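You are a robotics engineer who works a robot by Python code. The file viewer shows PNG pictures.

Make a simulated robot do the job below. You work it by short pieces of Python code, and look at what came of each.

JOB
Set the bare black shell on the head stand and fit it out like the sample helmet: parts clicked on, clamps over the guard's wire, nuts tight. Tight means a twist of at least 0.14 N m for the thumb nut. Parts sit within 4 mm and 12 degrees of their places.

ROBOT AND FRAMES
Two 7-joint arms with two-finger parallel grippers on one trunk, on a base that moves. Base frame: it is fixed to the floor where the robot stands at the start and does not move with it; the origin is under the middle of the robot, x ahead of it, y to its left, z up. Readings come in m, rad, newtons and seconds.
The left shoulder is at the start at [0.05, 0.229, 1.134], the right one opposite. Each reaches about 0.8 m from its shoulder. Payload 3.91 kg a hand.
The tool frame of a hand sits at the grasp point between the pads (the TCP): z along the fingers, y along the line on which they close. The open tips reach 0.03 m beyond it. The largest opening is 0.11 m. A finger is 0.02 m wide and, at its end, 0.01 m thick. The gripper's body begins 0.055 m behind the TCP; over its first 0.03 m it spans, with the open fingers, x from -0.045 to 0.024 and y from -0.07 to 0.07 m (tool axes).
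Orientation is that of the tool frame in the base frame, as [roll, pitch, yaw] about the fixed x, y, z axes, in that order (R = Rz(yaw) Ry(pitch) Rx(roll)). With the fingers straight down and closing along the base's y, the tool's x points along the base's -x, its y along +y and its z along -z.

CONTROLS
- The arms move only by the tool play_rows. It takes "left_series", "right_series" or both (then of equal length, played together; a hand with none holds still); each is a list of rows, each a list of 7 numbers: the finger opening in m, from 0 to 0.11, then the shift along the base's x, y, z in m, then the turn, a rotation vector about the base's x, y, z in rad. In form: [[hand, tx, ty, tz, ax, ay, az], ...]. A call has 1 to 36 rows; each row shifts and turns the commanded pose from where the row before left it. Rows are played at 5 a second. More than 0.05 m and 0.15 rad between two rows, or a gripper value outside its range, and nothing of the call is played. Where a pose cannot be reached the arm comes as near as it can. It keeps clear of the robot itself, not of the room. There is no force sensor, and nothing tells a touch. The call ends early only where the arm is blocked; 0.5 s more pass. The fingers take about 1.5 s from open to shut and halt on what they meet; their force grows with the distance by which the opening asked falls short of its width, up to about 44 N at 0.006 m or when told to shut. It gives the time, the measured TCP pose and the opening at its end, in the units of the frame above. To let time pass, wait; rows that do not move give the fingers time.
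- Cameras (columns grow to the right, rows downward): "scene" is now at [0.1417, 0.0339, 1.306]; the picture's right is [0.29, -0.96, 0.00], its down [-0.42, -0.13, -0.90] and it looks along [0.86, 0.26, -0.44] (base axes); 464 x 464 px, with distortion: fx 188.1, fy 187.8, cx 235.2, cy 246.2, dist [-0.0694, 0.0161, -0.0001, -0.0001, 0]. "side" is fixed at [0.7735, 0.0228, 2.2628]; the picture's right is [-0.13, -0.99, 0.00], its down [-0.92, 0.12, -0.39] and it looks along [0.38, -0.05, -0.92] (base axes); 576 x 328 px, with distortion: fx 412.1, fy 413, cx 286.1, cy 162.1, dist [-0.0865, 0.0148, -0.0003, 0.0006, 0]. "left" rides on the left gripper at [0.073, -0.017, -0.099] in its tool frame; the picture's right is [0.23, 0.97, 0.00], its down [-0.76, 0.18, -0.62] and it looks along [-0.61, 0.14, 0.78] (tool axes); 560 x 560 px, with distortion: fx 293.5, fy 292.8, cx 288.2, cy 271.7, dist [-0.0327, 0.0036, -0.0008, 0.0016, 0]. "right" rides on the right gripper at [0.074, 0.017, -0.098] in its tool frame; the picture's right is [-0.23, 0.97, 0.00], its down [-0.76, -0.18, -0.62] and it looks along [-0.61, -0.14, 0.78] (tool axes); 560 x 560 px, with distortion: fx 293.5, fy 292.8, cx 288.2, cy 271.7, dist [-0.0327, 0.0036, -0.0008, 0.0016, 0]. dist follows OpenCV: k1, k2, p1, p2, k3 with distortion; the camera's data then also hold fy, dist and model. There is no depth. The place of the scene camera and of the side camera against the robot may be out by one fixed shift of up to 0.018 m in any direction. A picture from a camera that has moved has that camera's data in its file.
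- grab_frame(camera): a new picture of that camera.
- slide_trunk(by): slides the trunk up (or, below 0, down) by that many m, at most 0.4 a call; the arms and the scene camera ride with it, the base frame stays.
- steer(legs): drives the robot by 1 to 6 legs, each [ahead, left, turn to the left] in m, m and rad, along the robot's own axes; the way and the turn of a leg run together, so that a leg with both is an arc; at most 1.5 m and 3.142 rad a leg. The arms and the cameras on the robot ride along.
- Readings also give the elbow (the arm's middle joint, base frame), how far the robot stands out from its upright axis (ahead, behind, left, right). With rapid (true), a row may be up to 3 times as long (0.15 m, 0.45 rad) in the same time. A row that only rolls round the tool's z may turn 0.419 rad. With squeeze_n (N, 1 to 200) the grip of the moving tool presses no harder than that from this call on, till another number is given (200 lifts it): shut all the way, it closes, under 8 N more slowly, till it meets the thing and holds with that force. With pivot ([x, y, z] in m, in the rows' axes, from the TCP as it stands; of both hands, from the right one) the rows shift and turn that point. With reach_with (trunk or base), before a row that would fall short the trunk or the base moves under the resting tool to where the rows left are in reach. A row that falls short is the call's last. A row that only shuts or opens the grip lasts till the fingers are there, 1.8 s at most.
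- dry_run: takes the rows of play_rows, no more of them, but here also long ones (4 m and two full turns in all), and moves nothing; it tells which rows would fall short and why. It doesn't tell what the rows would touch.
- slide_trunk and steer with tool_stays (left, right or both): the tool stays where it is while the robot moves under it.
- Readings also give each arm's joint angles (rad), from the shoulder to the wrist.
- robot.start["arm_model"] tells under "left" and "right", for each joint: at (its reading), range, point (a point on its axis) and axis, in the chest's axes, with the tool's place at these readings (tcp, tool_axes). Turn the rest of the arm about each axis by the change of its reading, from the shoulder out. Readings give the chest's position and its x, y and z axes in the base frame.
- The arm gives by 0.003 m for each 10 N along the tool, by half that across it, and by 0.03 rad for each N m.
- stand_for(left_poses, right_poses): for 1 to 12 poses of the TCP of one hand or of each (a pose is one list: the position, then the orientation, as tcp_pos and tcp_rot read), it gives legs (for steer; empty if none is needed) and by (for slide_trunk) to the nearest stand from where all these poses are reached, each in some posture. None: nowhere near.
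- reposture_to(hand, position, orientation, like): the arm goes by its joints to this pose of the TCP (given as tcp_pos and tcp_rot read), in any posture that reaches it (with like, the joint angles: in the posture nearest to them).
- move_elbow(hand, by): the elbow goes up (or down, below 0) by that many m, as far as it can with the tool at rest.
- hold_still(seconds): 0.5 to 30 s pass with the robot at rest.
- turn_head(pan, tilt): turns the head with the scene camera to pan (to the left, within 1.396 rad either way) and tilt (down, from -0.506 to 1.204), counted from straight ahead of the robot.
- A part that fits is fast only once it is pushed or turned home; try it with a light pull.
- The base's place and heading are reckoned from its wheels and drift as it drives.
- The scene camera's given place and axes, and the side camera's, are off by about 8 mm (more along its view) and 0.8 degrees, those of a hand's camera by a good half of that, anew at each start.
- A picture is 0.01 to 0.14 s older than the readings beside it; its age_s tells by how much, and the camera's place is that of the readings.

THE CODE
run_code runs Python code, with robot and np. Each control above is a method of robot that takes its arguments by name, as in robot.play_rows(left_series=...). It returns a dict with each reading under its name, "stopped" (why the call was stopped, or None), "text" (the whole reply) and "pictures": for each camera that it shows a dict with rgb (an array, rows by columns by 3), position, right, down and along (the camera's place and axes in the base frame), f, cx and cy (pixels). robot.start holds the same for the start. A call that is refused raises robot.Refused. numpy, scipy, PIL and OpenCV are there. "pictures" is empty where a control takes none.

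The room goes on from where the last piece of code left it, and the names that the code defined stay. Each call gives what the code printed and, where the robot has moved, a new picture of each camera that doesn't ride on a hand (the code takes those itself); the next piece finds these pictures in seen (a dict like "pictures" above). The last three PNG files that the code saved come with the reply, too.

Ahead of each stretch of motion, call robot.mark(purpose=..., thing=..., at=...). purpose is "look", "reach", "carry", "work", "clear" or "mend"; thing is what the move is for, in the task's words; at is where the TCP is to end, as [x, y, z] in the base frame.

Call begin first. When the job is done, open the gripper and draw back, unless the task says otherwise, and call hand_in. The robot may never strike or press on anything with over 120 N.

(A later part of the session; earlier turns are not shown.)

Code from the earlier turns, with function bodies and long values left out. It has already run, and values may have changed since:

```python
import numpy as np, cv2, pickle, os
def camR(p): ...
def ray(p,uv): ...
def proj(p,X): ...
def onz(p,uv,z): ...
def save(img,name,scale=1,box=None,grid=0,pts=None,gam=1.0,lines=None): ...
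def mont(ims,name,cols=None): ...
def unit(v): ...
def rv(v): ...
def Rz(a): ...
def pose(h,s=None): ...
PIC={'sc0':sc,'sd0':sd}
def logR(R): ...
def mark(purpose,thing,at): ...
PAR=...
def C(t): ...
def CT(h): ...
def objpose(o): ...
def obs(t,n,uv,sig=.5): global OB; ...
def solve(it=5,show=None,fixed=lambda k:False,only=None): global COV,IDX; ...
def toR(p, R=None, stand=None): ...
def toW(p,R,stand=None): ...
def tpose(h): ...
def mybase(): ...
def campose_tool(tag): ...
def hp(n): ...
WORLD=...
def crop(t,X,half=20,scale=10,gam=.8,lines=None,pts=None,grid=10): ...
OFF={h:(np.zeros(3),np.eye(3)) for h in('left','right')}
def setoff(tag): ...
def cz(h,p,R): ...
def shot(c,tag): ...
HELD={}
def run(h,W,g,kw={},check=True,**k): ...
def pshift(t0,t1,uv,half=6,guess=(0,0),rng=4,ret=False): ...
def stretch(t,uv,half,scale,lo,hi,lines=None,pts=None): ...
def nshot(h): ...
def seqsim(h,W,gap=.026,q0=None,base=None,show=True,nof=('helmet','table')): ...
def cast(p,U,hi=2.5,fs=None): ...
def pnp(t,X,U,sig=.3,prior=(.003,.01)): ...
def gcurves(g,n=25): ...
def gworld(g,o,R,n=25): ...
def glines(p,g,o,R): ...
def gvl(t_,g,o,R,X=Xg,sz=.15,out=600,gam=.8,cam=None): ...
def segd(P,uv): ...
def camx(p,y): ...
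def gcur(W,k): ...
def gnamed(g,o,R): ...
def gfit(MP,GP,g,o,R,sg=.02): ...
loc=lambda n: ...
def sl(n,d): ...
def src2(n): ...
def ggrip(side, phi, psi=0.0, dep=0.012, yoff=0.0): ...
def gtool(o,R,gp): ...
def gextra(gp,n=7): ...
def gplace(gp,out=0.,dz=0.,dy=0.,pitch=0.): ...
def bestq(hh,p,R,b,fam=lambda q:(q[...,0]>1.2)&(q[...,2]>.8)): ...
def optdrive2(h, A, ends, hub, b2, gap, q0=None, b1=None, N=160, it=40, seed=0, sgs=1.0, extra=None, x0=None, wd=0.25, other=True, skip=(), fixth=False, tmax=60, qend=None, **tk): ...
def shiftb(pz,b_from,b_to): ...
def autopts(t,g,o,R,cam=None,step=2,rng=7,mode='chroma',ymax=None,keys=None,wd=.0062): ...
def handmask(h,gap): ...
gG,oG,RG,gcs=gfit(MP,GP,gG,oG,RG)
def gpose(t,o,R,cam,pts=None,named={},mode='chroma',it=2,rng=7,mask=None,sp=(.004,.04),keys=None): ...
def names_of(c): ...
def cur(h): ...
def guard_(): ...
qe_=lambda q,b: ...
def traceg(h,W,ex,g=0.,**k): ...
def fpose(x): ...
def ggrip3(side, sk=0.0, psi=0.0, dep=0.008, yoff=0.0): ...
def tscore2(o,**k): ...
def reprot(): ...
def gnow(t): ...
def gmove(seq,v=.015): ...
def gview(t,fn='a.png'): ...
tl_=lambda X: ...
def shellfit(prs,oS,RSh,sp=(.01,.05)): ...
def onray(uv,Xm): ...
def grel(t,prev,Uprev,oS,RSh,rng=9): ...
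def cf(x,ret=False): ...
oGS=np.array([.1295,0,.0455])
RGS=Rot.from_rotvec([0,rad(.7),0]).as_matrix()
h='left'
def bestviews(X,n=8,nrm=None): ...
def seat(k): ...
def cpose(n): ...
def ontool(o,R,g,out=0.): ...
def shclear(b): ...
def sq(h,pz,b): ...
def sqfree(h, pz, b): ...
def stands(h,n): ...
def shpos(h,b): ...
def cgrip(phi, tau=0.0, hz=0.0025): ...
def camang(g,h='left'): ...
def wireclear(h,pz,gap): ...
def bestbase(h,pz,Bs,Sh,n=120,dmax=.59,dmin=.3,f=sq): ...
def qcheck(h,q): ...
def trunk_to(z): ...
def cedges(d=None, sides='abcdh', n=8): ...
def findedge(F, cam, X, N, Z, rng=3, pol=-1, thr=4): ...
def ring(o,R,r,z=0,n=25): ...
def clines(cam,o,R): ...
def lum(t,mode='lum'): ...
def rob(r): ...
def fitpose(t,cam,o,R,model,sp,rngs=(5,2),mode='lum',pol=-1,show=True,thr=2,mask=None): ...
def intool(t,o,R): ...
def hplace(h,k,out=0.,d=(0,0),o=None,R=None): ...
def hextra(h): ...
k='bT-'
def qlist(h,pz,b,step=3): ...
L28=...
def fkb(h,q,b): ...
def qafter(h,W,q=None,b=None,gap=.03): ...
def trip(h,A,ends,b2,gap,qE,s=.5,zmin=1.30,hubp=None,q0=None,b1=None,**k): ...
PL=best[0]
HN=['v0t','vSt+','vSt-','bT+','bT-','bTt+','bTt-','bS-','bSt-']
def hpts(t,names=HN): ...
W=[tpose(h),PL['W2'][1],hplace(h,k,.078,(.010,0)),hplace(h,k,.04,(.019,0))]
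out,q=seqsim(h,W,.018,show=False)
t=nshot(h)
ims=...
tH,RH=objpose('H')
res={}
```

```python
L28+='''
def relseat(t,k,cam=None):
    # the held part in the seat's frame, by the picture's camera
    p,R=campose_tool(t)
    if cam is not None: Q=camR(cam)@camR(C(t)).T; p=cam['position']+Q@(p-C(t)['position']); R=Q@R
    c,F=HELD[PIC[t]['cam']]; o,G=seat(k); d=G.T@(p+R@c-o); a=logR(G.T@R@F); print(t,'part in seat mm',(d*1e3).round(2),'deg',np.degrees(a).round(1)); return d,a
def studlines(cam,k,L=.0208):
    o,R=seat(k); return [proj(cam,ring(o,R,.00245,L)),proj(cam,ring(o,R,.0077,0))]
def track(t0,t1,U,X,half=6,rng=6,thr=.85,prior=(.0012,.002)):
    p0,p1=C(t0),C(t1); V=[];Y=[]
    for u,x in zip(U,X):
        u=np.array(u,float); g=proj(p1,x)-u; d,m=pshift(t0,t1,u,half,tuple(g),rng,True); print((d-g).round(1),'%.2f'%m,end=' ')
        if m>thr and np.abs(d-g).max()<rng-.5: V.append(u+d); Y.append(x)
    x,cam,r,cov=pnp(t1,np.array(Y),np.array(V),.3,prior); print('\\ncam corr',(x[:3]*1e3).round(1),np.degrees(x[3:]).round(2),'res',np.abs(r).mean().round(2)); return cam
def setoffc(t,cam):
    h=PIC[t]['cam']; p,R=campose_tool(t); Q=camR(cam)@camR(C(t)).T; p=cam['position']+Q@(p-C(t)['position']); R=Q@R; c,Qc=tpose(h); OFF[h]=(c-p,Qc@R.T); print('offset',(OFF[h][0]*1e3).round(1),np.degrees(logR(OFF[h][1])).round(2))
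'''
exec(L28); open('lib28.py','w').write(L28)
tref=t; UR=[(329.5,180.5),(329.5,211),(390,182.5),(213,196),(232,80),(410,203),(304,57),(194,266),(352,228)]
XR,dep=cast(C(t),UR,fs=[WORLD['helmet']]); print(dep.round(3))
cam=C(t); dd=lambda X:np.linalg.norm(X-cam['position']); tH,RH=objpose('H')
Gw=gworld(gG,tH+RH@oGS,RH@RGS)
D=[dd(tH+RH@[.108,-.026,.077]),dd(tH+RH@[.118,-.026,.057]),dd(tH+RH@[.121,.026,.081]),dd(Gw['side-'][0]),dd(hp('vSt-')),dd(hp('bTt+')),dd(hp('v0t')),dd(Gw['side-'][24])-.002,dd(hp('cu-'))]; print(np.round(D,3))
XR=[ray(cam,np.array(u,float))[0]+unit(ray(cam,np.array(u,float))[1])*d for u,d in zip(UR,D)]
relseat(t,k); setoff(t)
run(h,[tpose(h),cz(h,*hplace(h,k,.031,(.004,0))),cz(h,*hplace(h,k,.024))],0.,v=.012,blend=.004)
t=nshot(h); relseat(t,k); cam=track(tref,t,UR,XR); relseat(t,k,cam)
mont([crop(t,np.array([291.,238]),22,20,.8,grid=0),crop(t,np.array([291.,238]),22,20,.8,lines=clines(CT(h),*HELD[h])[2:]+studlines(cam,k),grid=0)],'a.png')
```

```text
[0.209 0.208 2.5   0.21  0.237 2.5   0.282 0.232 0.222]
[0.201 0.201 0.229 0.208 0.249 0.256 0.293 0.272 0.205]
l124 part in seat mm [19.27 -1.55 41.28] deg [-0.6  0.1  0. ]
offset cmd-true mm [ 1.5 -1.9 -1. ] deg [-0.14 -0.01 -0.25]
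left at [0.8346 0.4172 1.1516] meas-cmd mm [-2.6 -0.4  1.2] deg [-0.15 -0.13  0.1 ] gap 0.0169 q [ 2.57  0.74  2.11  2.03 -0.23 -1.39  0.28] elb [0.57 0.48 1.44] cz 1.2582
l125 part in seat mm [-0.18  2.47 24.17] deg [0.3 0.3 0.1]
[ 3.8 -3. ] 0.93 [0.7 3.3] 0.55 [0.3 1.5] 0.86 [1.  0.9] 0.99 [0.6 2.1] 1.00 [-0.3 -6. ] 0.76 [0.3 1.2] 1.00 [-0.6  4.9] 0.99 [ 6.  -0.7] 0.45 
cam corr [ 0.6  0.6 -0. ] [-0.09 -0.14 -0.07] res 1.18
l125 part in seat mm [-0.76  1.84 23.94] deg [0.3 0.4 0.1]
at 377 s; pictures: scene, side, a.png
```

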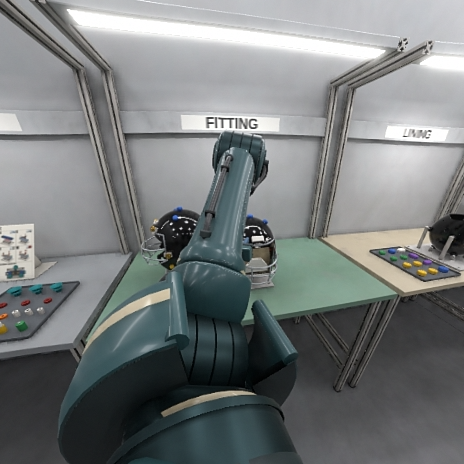

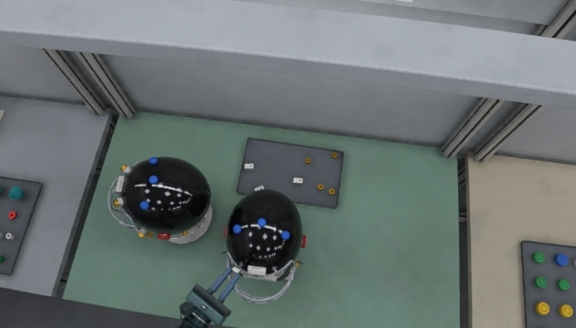

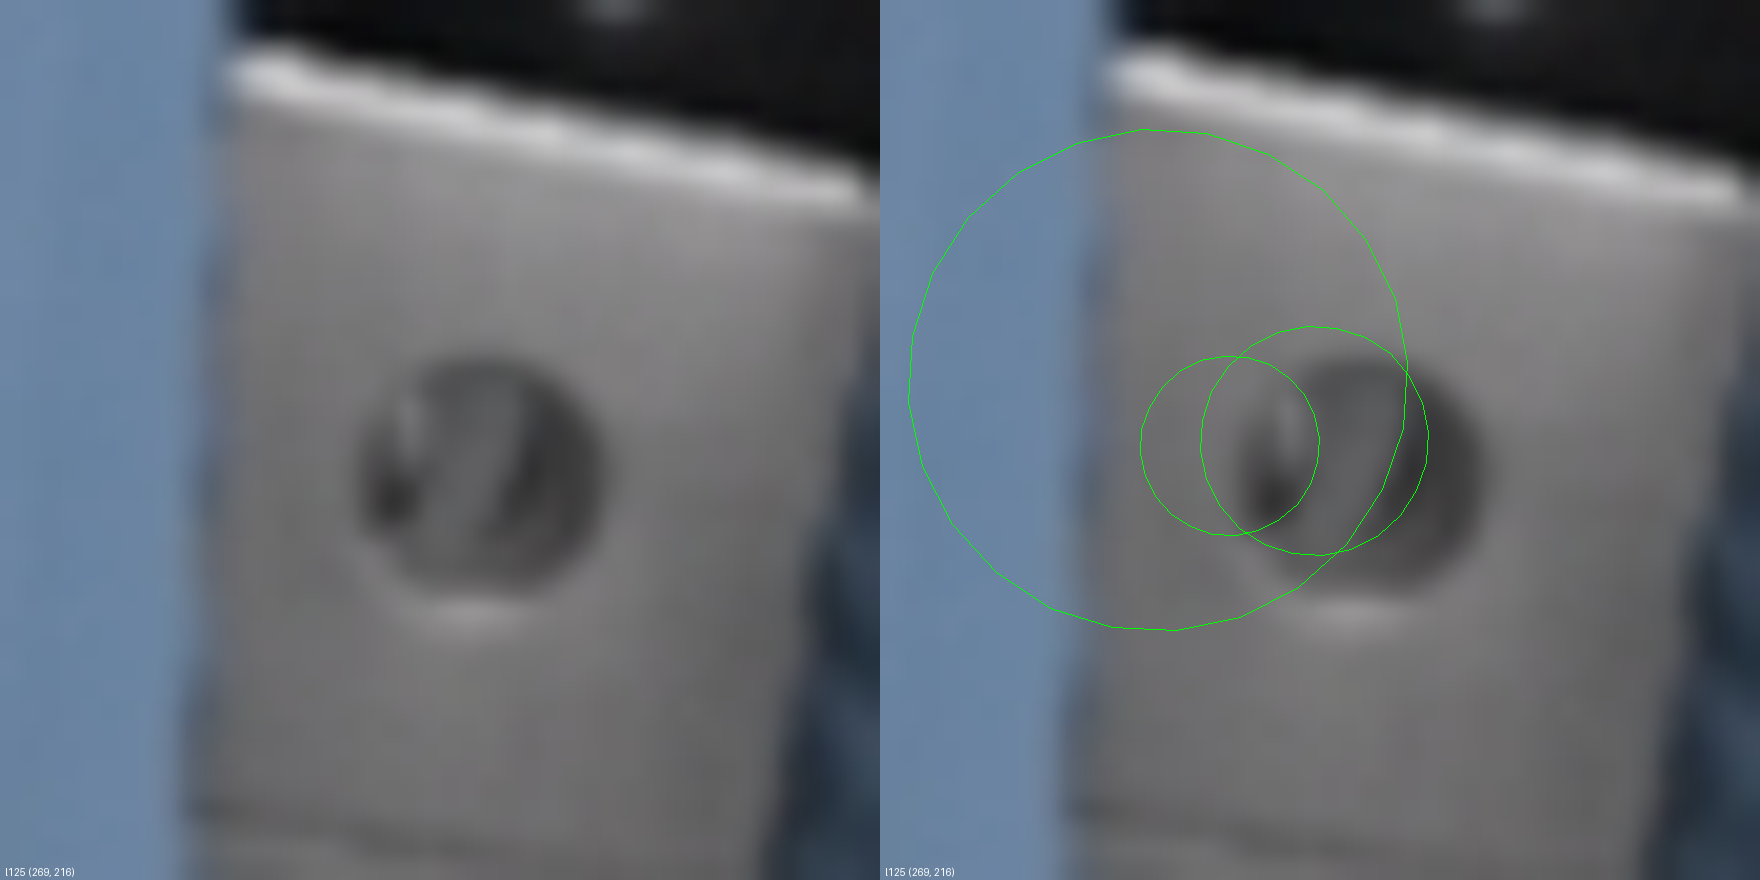

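```python
L28+='''
def nudge(h,k,d,a=(0,0,0),v=.006,g=0.):
    o,G=seat(k); p,R=tpose(h); c=p+R@HELD[h][0]; Q=rv(G@np.array(a,float)); run(h,[(p,R),(c+Q@(p-c)+G@np.array(d,float)*1e-3,Q@R)],g,v=v)
def peek(t,k,cam=None,name='a.png',hf=16):
    h=PIC[t]['cam']; u=proj(CT(h),HELD[h][0]); s=400/hf
    mont([stretch(t,u,hf,s,30,150),stretch(t,u,hf,s,30,150,lines=clines(CT(h),*HELD[h])[1:]+studlines(cam or C(t),k))],name)
'''
exec(L28); open('lib28.py','w').write(L28)
nudge(h,k,(.5,-2.1,-.8)); t1=t; cam1=cam
t=nshot(h); relseat(t,k)
UR=[(337,160),(213,168),(232,30),(304,10)]
save(PIC[t],'b.png',2); peek(t,k)
```

```text
left at [0.836  0.419  1.1499] meas-cmd mm [-2.6 -0.1  0.4] deg [-0.18 -0.06  0.1 ] gap 0.0169 q [ 2.57  0.75  2.1   2.02 -0.24 -1.39  0.28] elb [0.57 0.48 1.43] cz 1.2582
l126 part in seat mm [ 1.01  0.   24.02] deg [0.3 0.2 0.1]
at 378 s; pictures: scene, side, b.png, a.png
```

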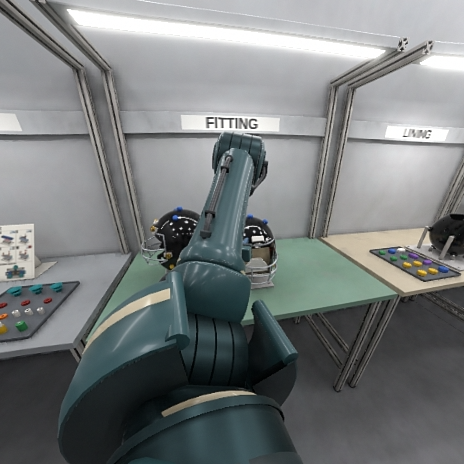

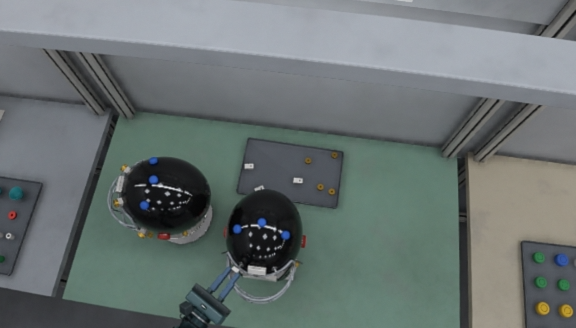

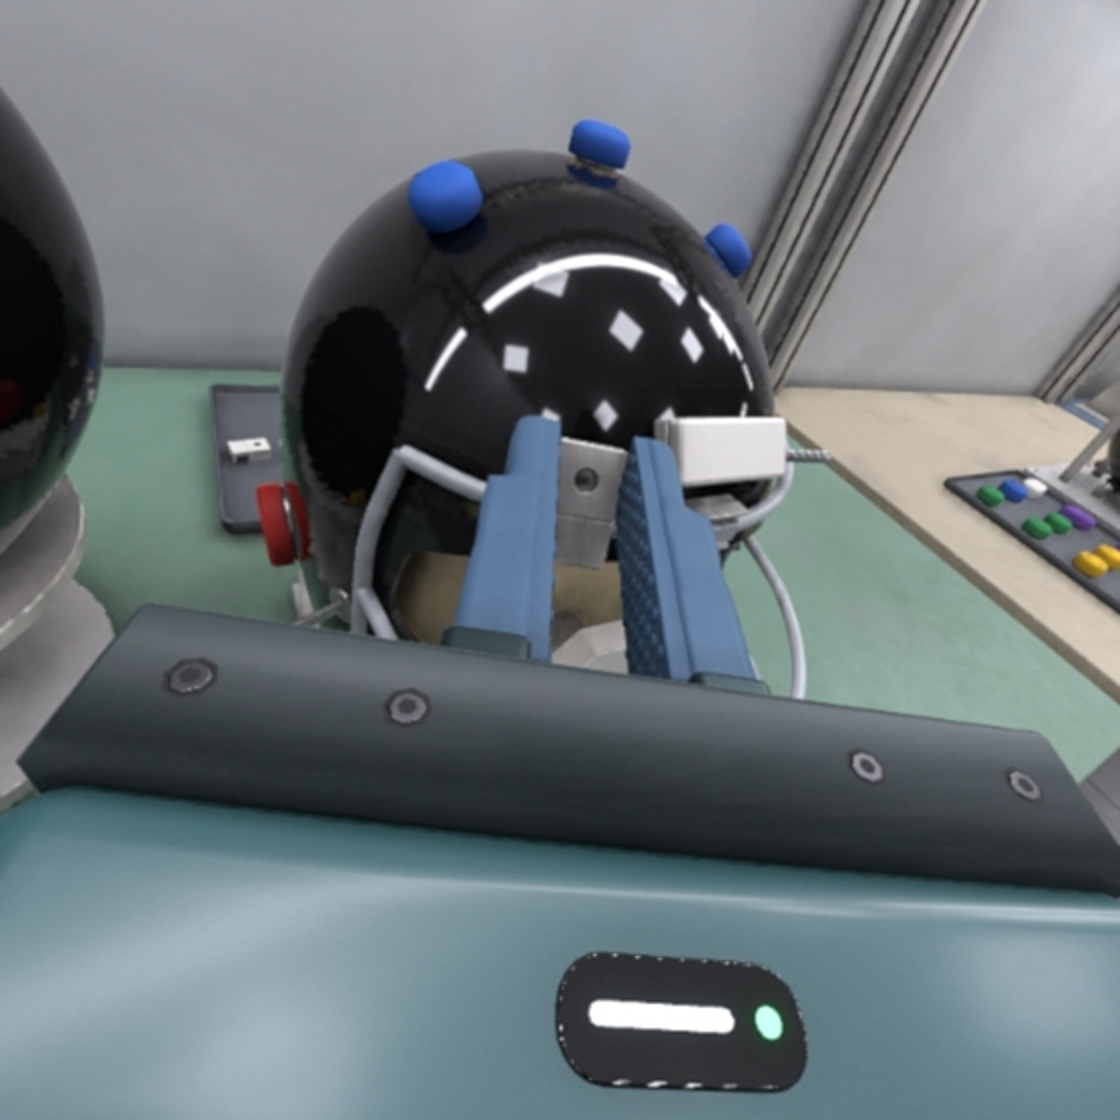

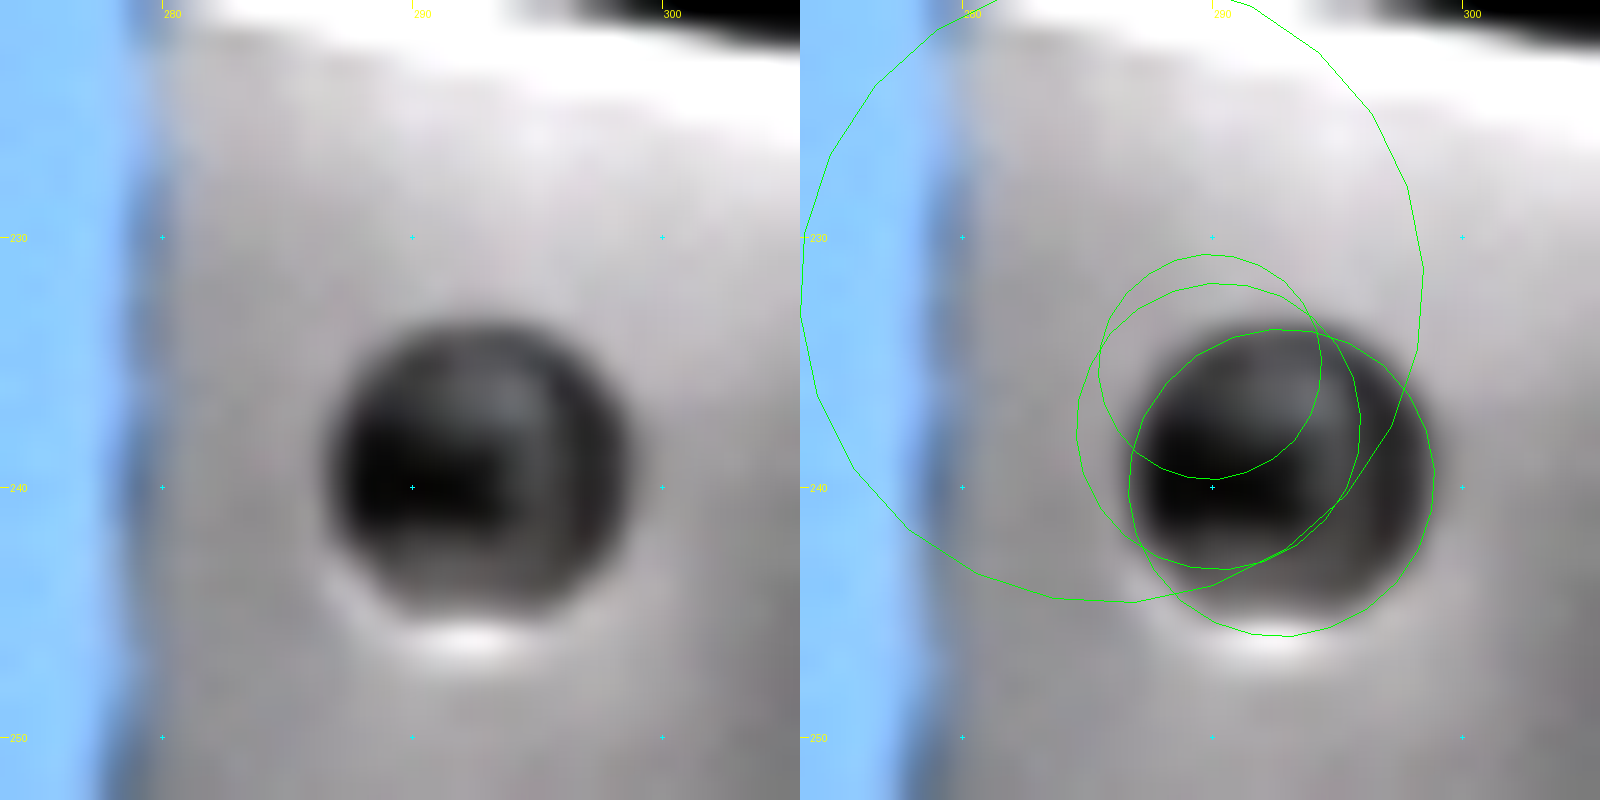

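```python
U0=[(390,182.5),(213,196),(232,80),(411,203),(304,57),(364,109),(340,180)]
c0_=C(tref); D=[dd0 for dd0 in [np.linalg.norm(X-c0_['position']) for X in [tH+RH@[.121,.026,.081],Gw['side-'][0],hp('vSt-'),hp('bTt+'),hp('v0t'),hp('vSt+'),tH+RH@[.121,-.026,.081]]]]
X0=[ray(c0_,np.array(u,float))[0]+unit(ray(c0_,np.array(u,float))[1])*d for u,d in zip(U0,D)]
for tt in(t1,t):
    cam=track(tref,tt,U0,X0,half=9,rng=4); relseat(tt,k,cam)
for u in[(392,210),(201,228),(222,98),(412,227),(340,210)]: print(pshift(t1,t,np.array(u,float),8,(0,0),8,True),end=' ')
print(proj(C(t),hp('bTt-'))-proj(C(t1),hp('bTt-')))
```

```text
[-0.1  1.5] 0.83 [1.  0.9] 0.99 [1.2 2.1] 1.00 [-2.8  0.9] 0.41 [0.9 2.1] 1.00 [-0.2  1. ] 0.98 [ 4.  -0.7] 0.88 
cam corr [-0.6  0.9  1.1] [-0.03 -0.    0.05] res 0.23
l125 part in seat mm [-0.81  1.93 25.55] deg [0.2 0.3 0.2]
[-0.4  1.6] 0.76 [0.2 1.2] 1.00 [-0.7  2. ] 1.00 [0.2 1.1] 0.45 [-0.5  1.6] 0.99 [0.  0.6] 0.98 [ 4.  -0.5] 0.90 
cam corr [-0.2 -0.1  1. ] [ 0.11 -0.06  0.02] res 0.25
l126 part in seat mm [ 0.21 -0.01 24.63] deg [0.2 0.2 0. ]
(array([3.2891, 0.0474]), 0.8578915596008301) (array([ 3.4288, -0.9704]), 0.9980820417404175) (array([ 1.6362, -1.1843]), 0.997979998588562) (array([-0.291 , -0.9768]), 0.9606544971466064) (array([ 3.5801, -1.1583]), 0.9969779253005981) [ 4.8684 -1.2944]
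at 378 s; pictures: none, as the robot has not moved
```

```python
shot('side','sdA')
mark('work','clamp',toR(hplace(h,k,0)[0]))
nudge(h,k,(-.1,0,-8),v=.004); t2=t
t=nshot(h); relseat(t,k); cam=track(tref,t,U0[:6],X0[:6],half=9,rng=6); relseat(t,k,cam); peek(t,k,cam)
def sdshift(t0='sdA'):
    shot('side','_s'); p=C(t0); print('shell in side view mm',[((onz(p,proj(p,hp(n))+pshift(t0,'_s',proj(p,hp(n)),5),hp(n)[2])-hp(n))[:2]*1e3).round(1).tolist() for n in('v0t','vSt+','vSt-')])
sdshift()
```

```text
left at [0.8434 0.4144 1.1461] meas-cmd mm [-1.4 -1.3  0.2] deg [-0.14 -0.1   0.22] gap 0.0169 q [ 2.56  0.76  2.12  1.98 -0.23 -1.37  0.28] elb [0.58 0.48 1.43] cz 1.2582
l127 part in seat mm [-0.05  0.21 14.03] deg [0.2 0.2 0.1]
[ 1.1 -0.1] 0.77 [ 1.5 -0.2] 0.99 [0.5 1.4] 1.00 [0.  0.1] 0.49 [0.  1.5] 0.99 [ 0.2 -0.2] 0.98 
cam corr [-1.2  0.9  0.8] [ 0.14 -0.06  0.02] res 0.28
l127 part in seat mm [ 0.03 -0.24 15.67] deg [0.1 0.2 0. ]
shell in side view mm [[0.1, -0.1], [0.2, -0.1], [0.1, -0.0]]
at 379 s; pictures: scene, side, a.png
```

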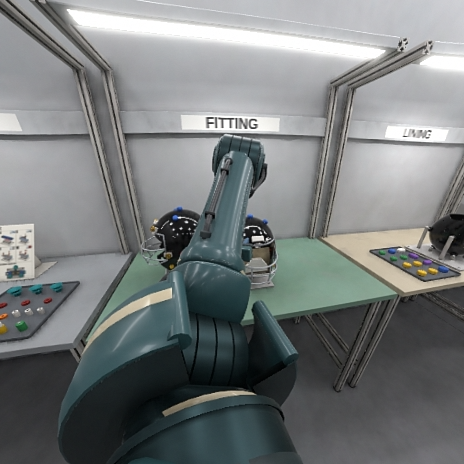

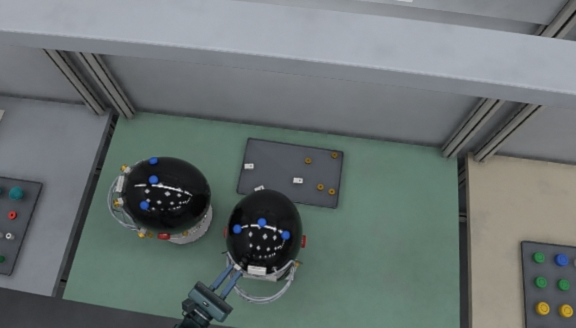

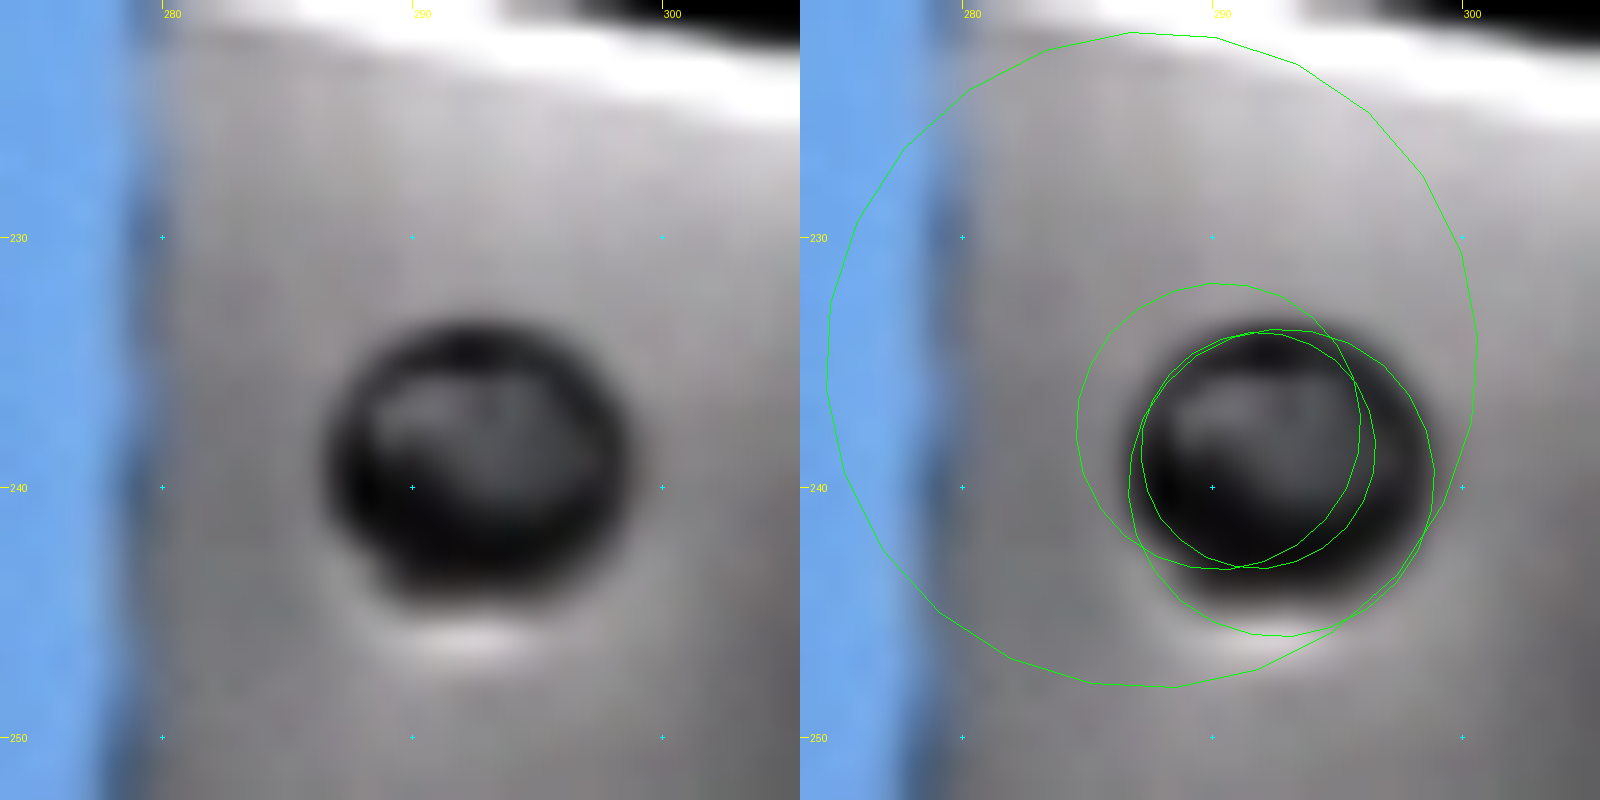

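```python
nudge(h,k,(0,0,-17),v=.005)
t=nshot(h); relseat(t,k); sdshift(); 
save(PIC[t],'b.png',4,box=(170,150,450,340))
p_=CT(h); c1,F1,U=fitpose(t,p_,*HELD[h],cedges(sides='abcd'),[.002,.002,.0005,.01,.03,.02])
```

```text
left at [0.8551 0.4095 1.1403] meas-cmd mm [-2.8  1.3  2.3] deg [-0.24 -0.16 -0.18] gap 0.0169 q [ 2.53  0.79  2.15  1.92 -0.24 -1.34  0.27] elb [0.58 0.48 1.42] cz 1.2579
l128 part in seat mm [-0.67 -0.71  0.28] deg [0.5 0.3 0. ]
shell in side view mm [[1.8, -1.9], [2.0, -1.7], [2.5, -1.5]]
l128 n 30/48 res 0.15 d mm [-0.   -0.23  0.41] deg [ 0.  -1.9 -0.3] sd [0.22 0.13 0.39 0.57 1.12 0.28]
at 380 s; pictures: scene, side, b.png
```

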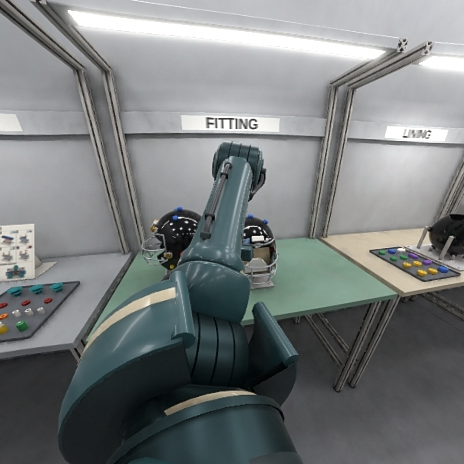

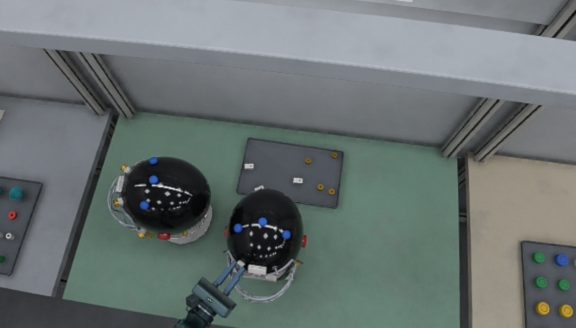

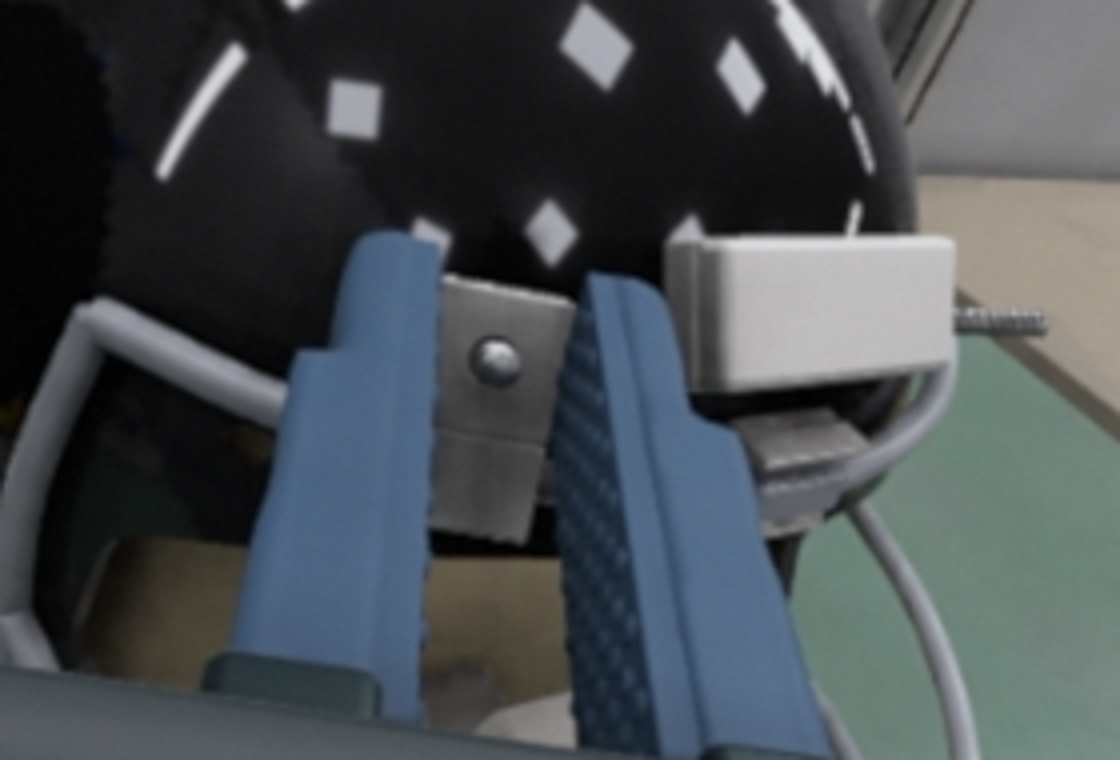

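```python
save(PIC[t],'a.png',2)
cam=track(tref,t,U0[:6],X0[:6],half=9,rng=9,prior=(.004,.02),thr=.75); relseat(t,k,cam)
mont([crop(t,np.array([300.,250]),50,8,.6,lines=clines(CT(h),c1,F1)+studlines(cam,k),grid=0),crop(t,np.array([300.,250]),50,8,.5,grid=0)],'b.png')
```

```text
[-0.8 -1.5] 0.92 [-0.2 -2.7] 0.98 [ 0.8 -0.2] 1.00 [ 4.3 -1.6] 0.72 [-2.6  0.1] 0.99 [-0.6 -1.5] 0.98 
cam corr [-2.6 -0.2 -0.9] [ 0.03 -0.33  0.28] res 0.59
l128 part in seat mm [ 0.45 -0.21  1.53] deg [ 0.2  0.6 -0. ]
at 380 s; pictures: a.png, b.png
```

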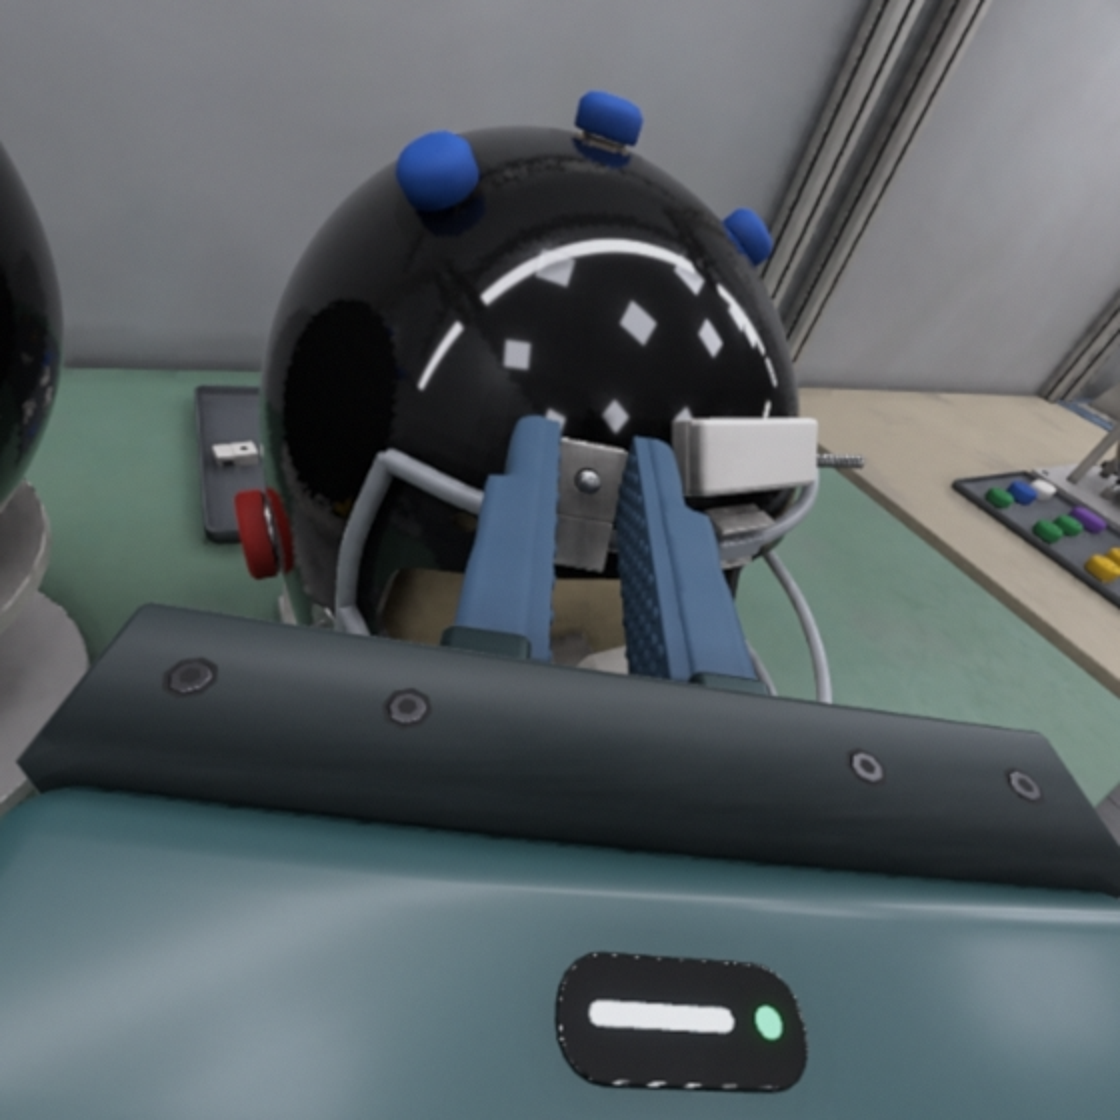

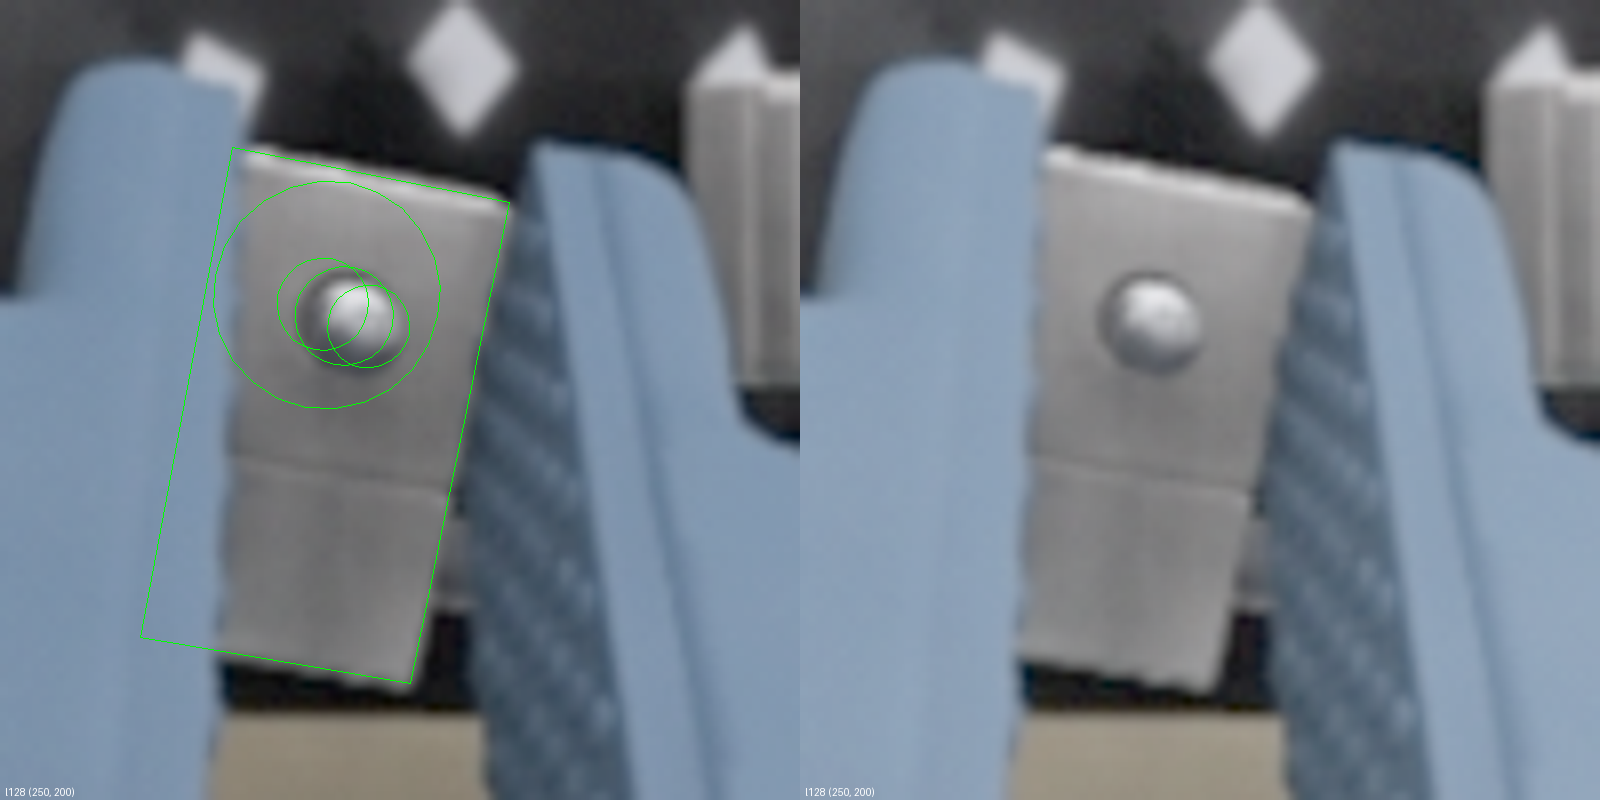

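```python
t3=t; pA=tpose(h)
def defl(h,k): o,G=seat(k); p,R=toW(*pose(h)); d=G.T@(p-tpose(h)[0]); print('measured - commanded in seat frame mm',(d*1e3).round(1)); return d
defl(h,k)
run(h,[pA,(pA[0]-seat(k)[1][:,2]*.013,pA[1])],0.,kw=dict(squeeze_n=200),v=.005)
defl(h,k); t=nshot(h); relseat(t,k); sdshift()
cam=track(t3,t,[(408,210),(194,230),(219,86),(430,230),(304,59),(374,118),(345,210)],X0,half=9,rng=14,prior=(.01,.05),thr=.75); 
c1,F1,U=fitpose(t,p_,*HELD[h],cedges(sides='abcd'),[.002,.002,.0005,.01,.03,.02])
mont([crop(x,np.array([300.,240]),100,4,.7,grid=0) for x in(t3,t)],'b.png')
```

```text
measured - commanded in seat frame mm [-0.6  0.3  3.8]
left at [0.856 0.407 1.14 ] meas-cmd mm [-11.9   4.6   8. ] deg [-0.21 -1.1  -0.11] gap 0.0166 q [ 2.51  0.81  2.17  1.89 -0.23 -1.35  0.26] elb [0.59 0.48 1.42] cz 1.2584
measured - commanded in seat frame mm [-1.2  2.  14.9]
l129 part in seat mm [-1.53  0.66 -1.51] deg [ 0.3  1.1 -0.4]
shell in side view mm [[5.1, -2.5], [4.6, -3.0], [4.1, -1.8]]
[ 0.6 -0.6] 1.00 [ 3.5 -1.9] 1.00 [ 5.8 -2.7] 1.00 [-1.2 -2. ] 0.98 [ 3.7 -1.8] 1.00 [ 4.2 -3.3] 0.99 [-4.7 -3.8] 0.94 
cam corr [-6.2 -2.1  6.1] [1.12 1.43 1.72] res 1.02
l129 n 32/48 res 0.16 d mm [ 0.08 -0.33  0.58] deg [ 0.  -2.1 -0. ] sd [0.22 0.13 0.38 0.56 1.11 0.28]
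at 382 s; pictures: scene, side, b.png
```

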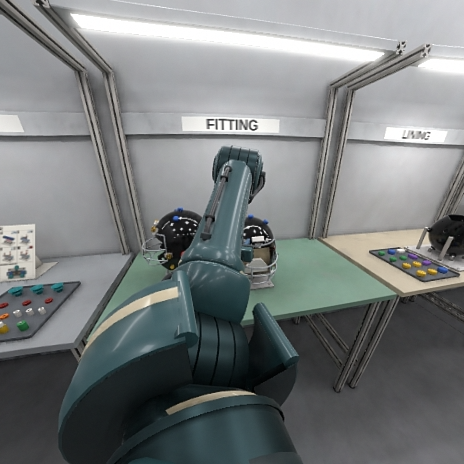

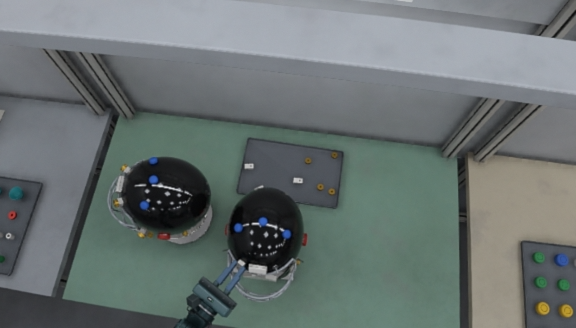

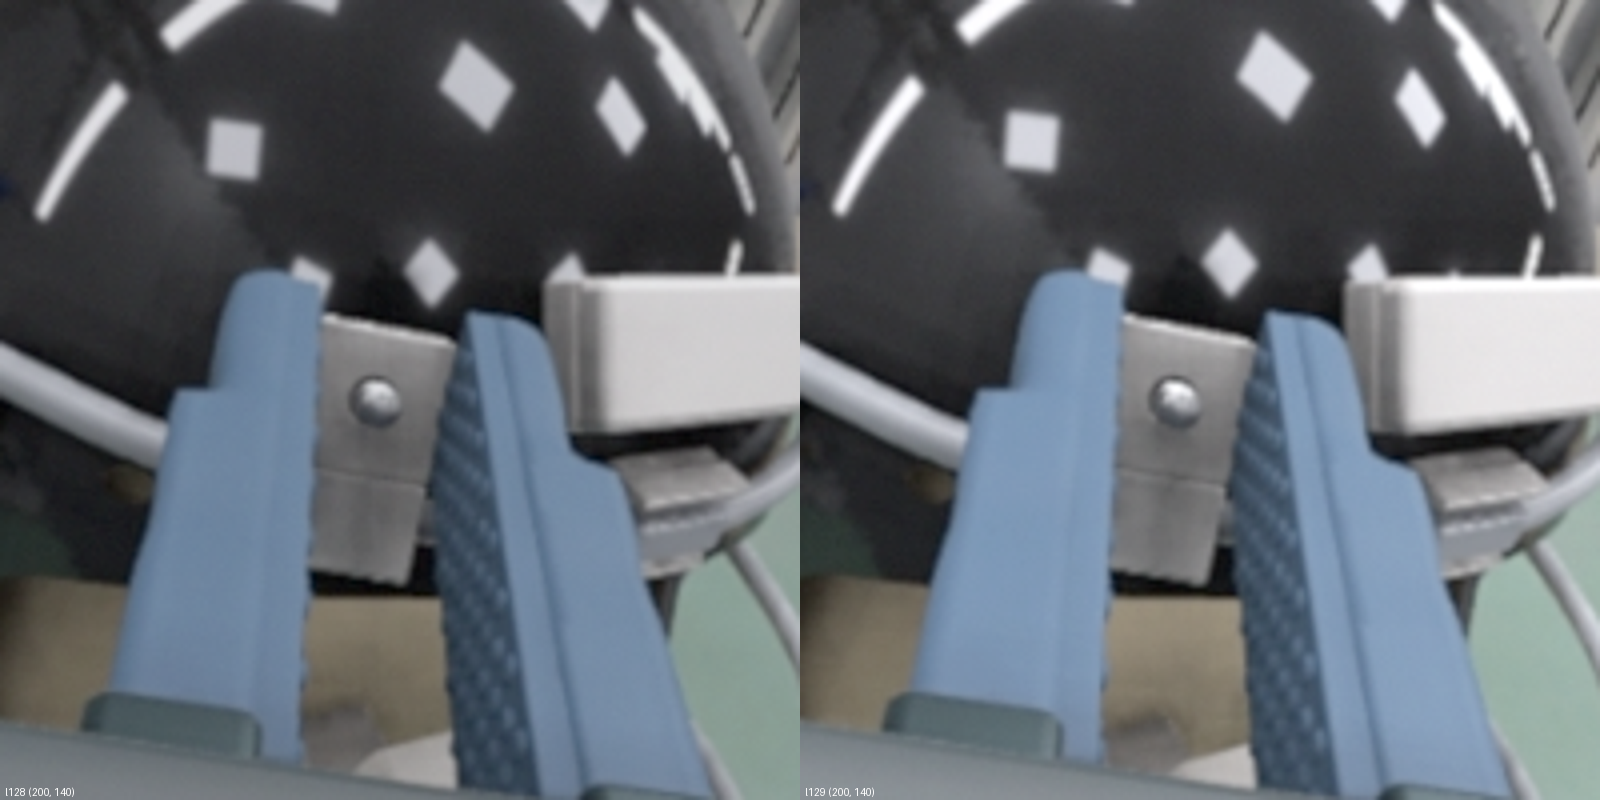

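```python
nudge(h,k,(0,0,21),v=.008)
defl(h,k); t=nshot(h); relseat(t,k); sdshift()
mont([crop(x,np.array([300.,240]),100,4,.7,grid=0) for x in(t3,t)],'b.png')
cam=track(tref,t,U0[:6],X0[:6],half=9,rng=9,prior=(.004,.02),thr=.75); relseat(t,k,cam)
```

```text
left at [0.8518 0.411  1.1417] meas-cmd mm [ 0.  -0.7  0. ] deg [ 0.01  0.1  -0.48] gap 0.0166 q [ 2.54  0.78  2.13  1.95 -0.24 -1.35  0.29] elb [0.58 0.48 1.43] cz 1.2572
measured - commanded in seat frame mm [-0.1  0.6 -0.3]
l130 part in seat mm [ 0.39 -0.8   3.89] deg [ 0.6 -0.  -0.2]
shell in side view mm [[-1.0, 0.8], [-1.2, 0.8], [-0.7, 1.0]]
[2. 1.] 0.92 [-1.8 -0.7] 0.98 [-0.8 -0.8] 1.00 [9. 1.] 0.57 [1.6 0.8] 0.99 [ 1.4 -1.2] 0.97 
cam corr [ 0.1 -2.5 -2.7] [-0.35 -0.49  0.66] res 0.51
l130 part in seat mm [ 0.43 -0.14  1.16] deg [0.1 0.6 0.2]
at 383 s; pictures: scene, side, b.png
```

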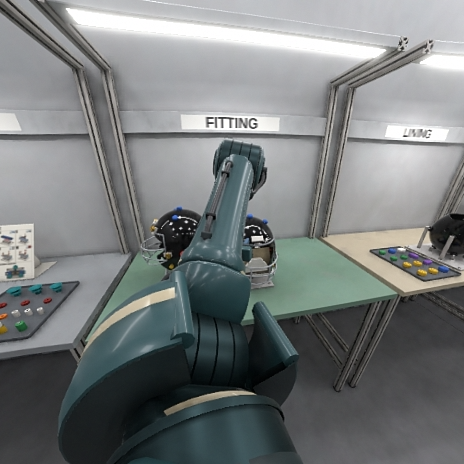

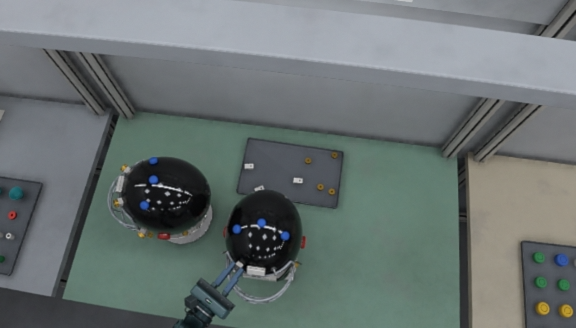

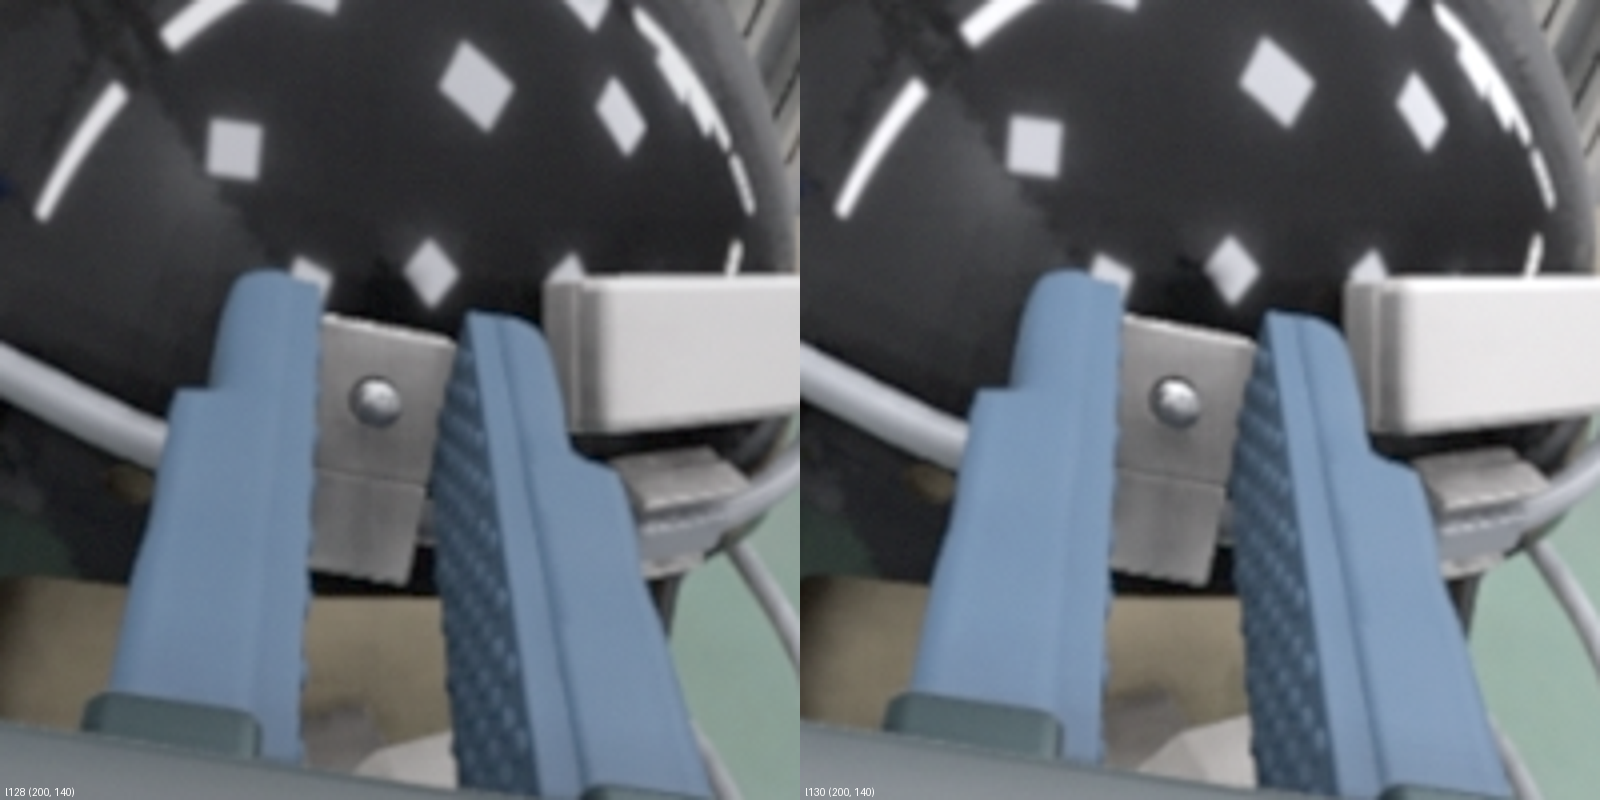

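```python
nudge(h,k,(0,0,5),v=.005)
defl(h,k); t=nshot(h); relseat(t,k); sdshift()
mont([crop(x,np.array([300.,240]),100,4,.7,grid=0) for x in(t3,t)],'b.png')
for u in[(408,210),(194,230),(219,86),(430,230),(345,210)]: print(pshift(t3,t,np.array(u,float),8,(0,0),12,True),end=' ')
```

```text
left at [0.8458 0.4147 1.1441] meas-cmd mm [-2.1  0.8  0.1] deg [-0.06  0.01 -0.07] gap 0.0166 q [ 2.54  0.77  2.12  1.97 -0.24 -1.37  0.29] elb [0.58 0.48 1.43] cz 1.2579
measured - commanded in seat frame mm [0.9 0.2 2. ]
l131 part in seat mm [ 1.24 -0.75 11.33] deg [ 0.4  0.1 -0. ]
shell in side view mm [[-0.3, 0.7], [-0.6, 0.7], [-0.1, 0.9]]
(array([-7.4259,  0.6238]), 0.8296226859092712) (array([ 3.4915, -0.531 ]), 0.9967992305755615) (array([1.0498, 7.0529]), 0.9988497495651245) (array([ 7.6872, -3.2078]), 0.8393566608428955) (array([-3.3596,  0.5927]), 0.9747096300125122)
at 383 s; pictures: scene, side, b.png
```

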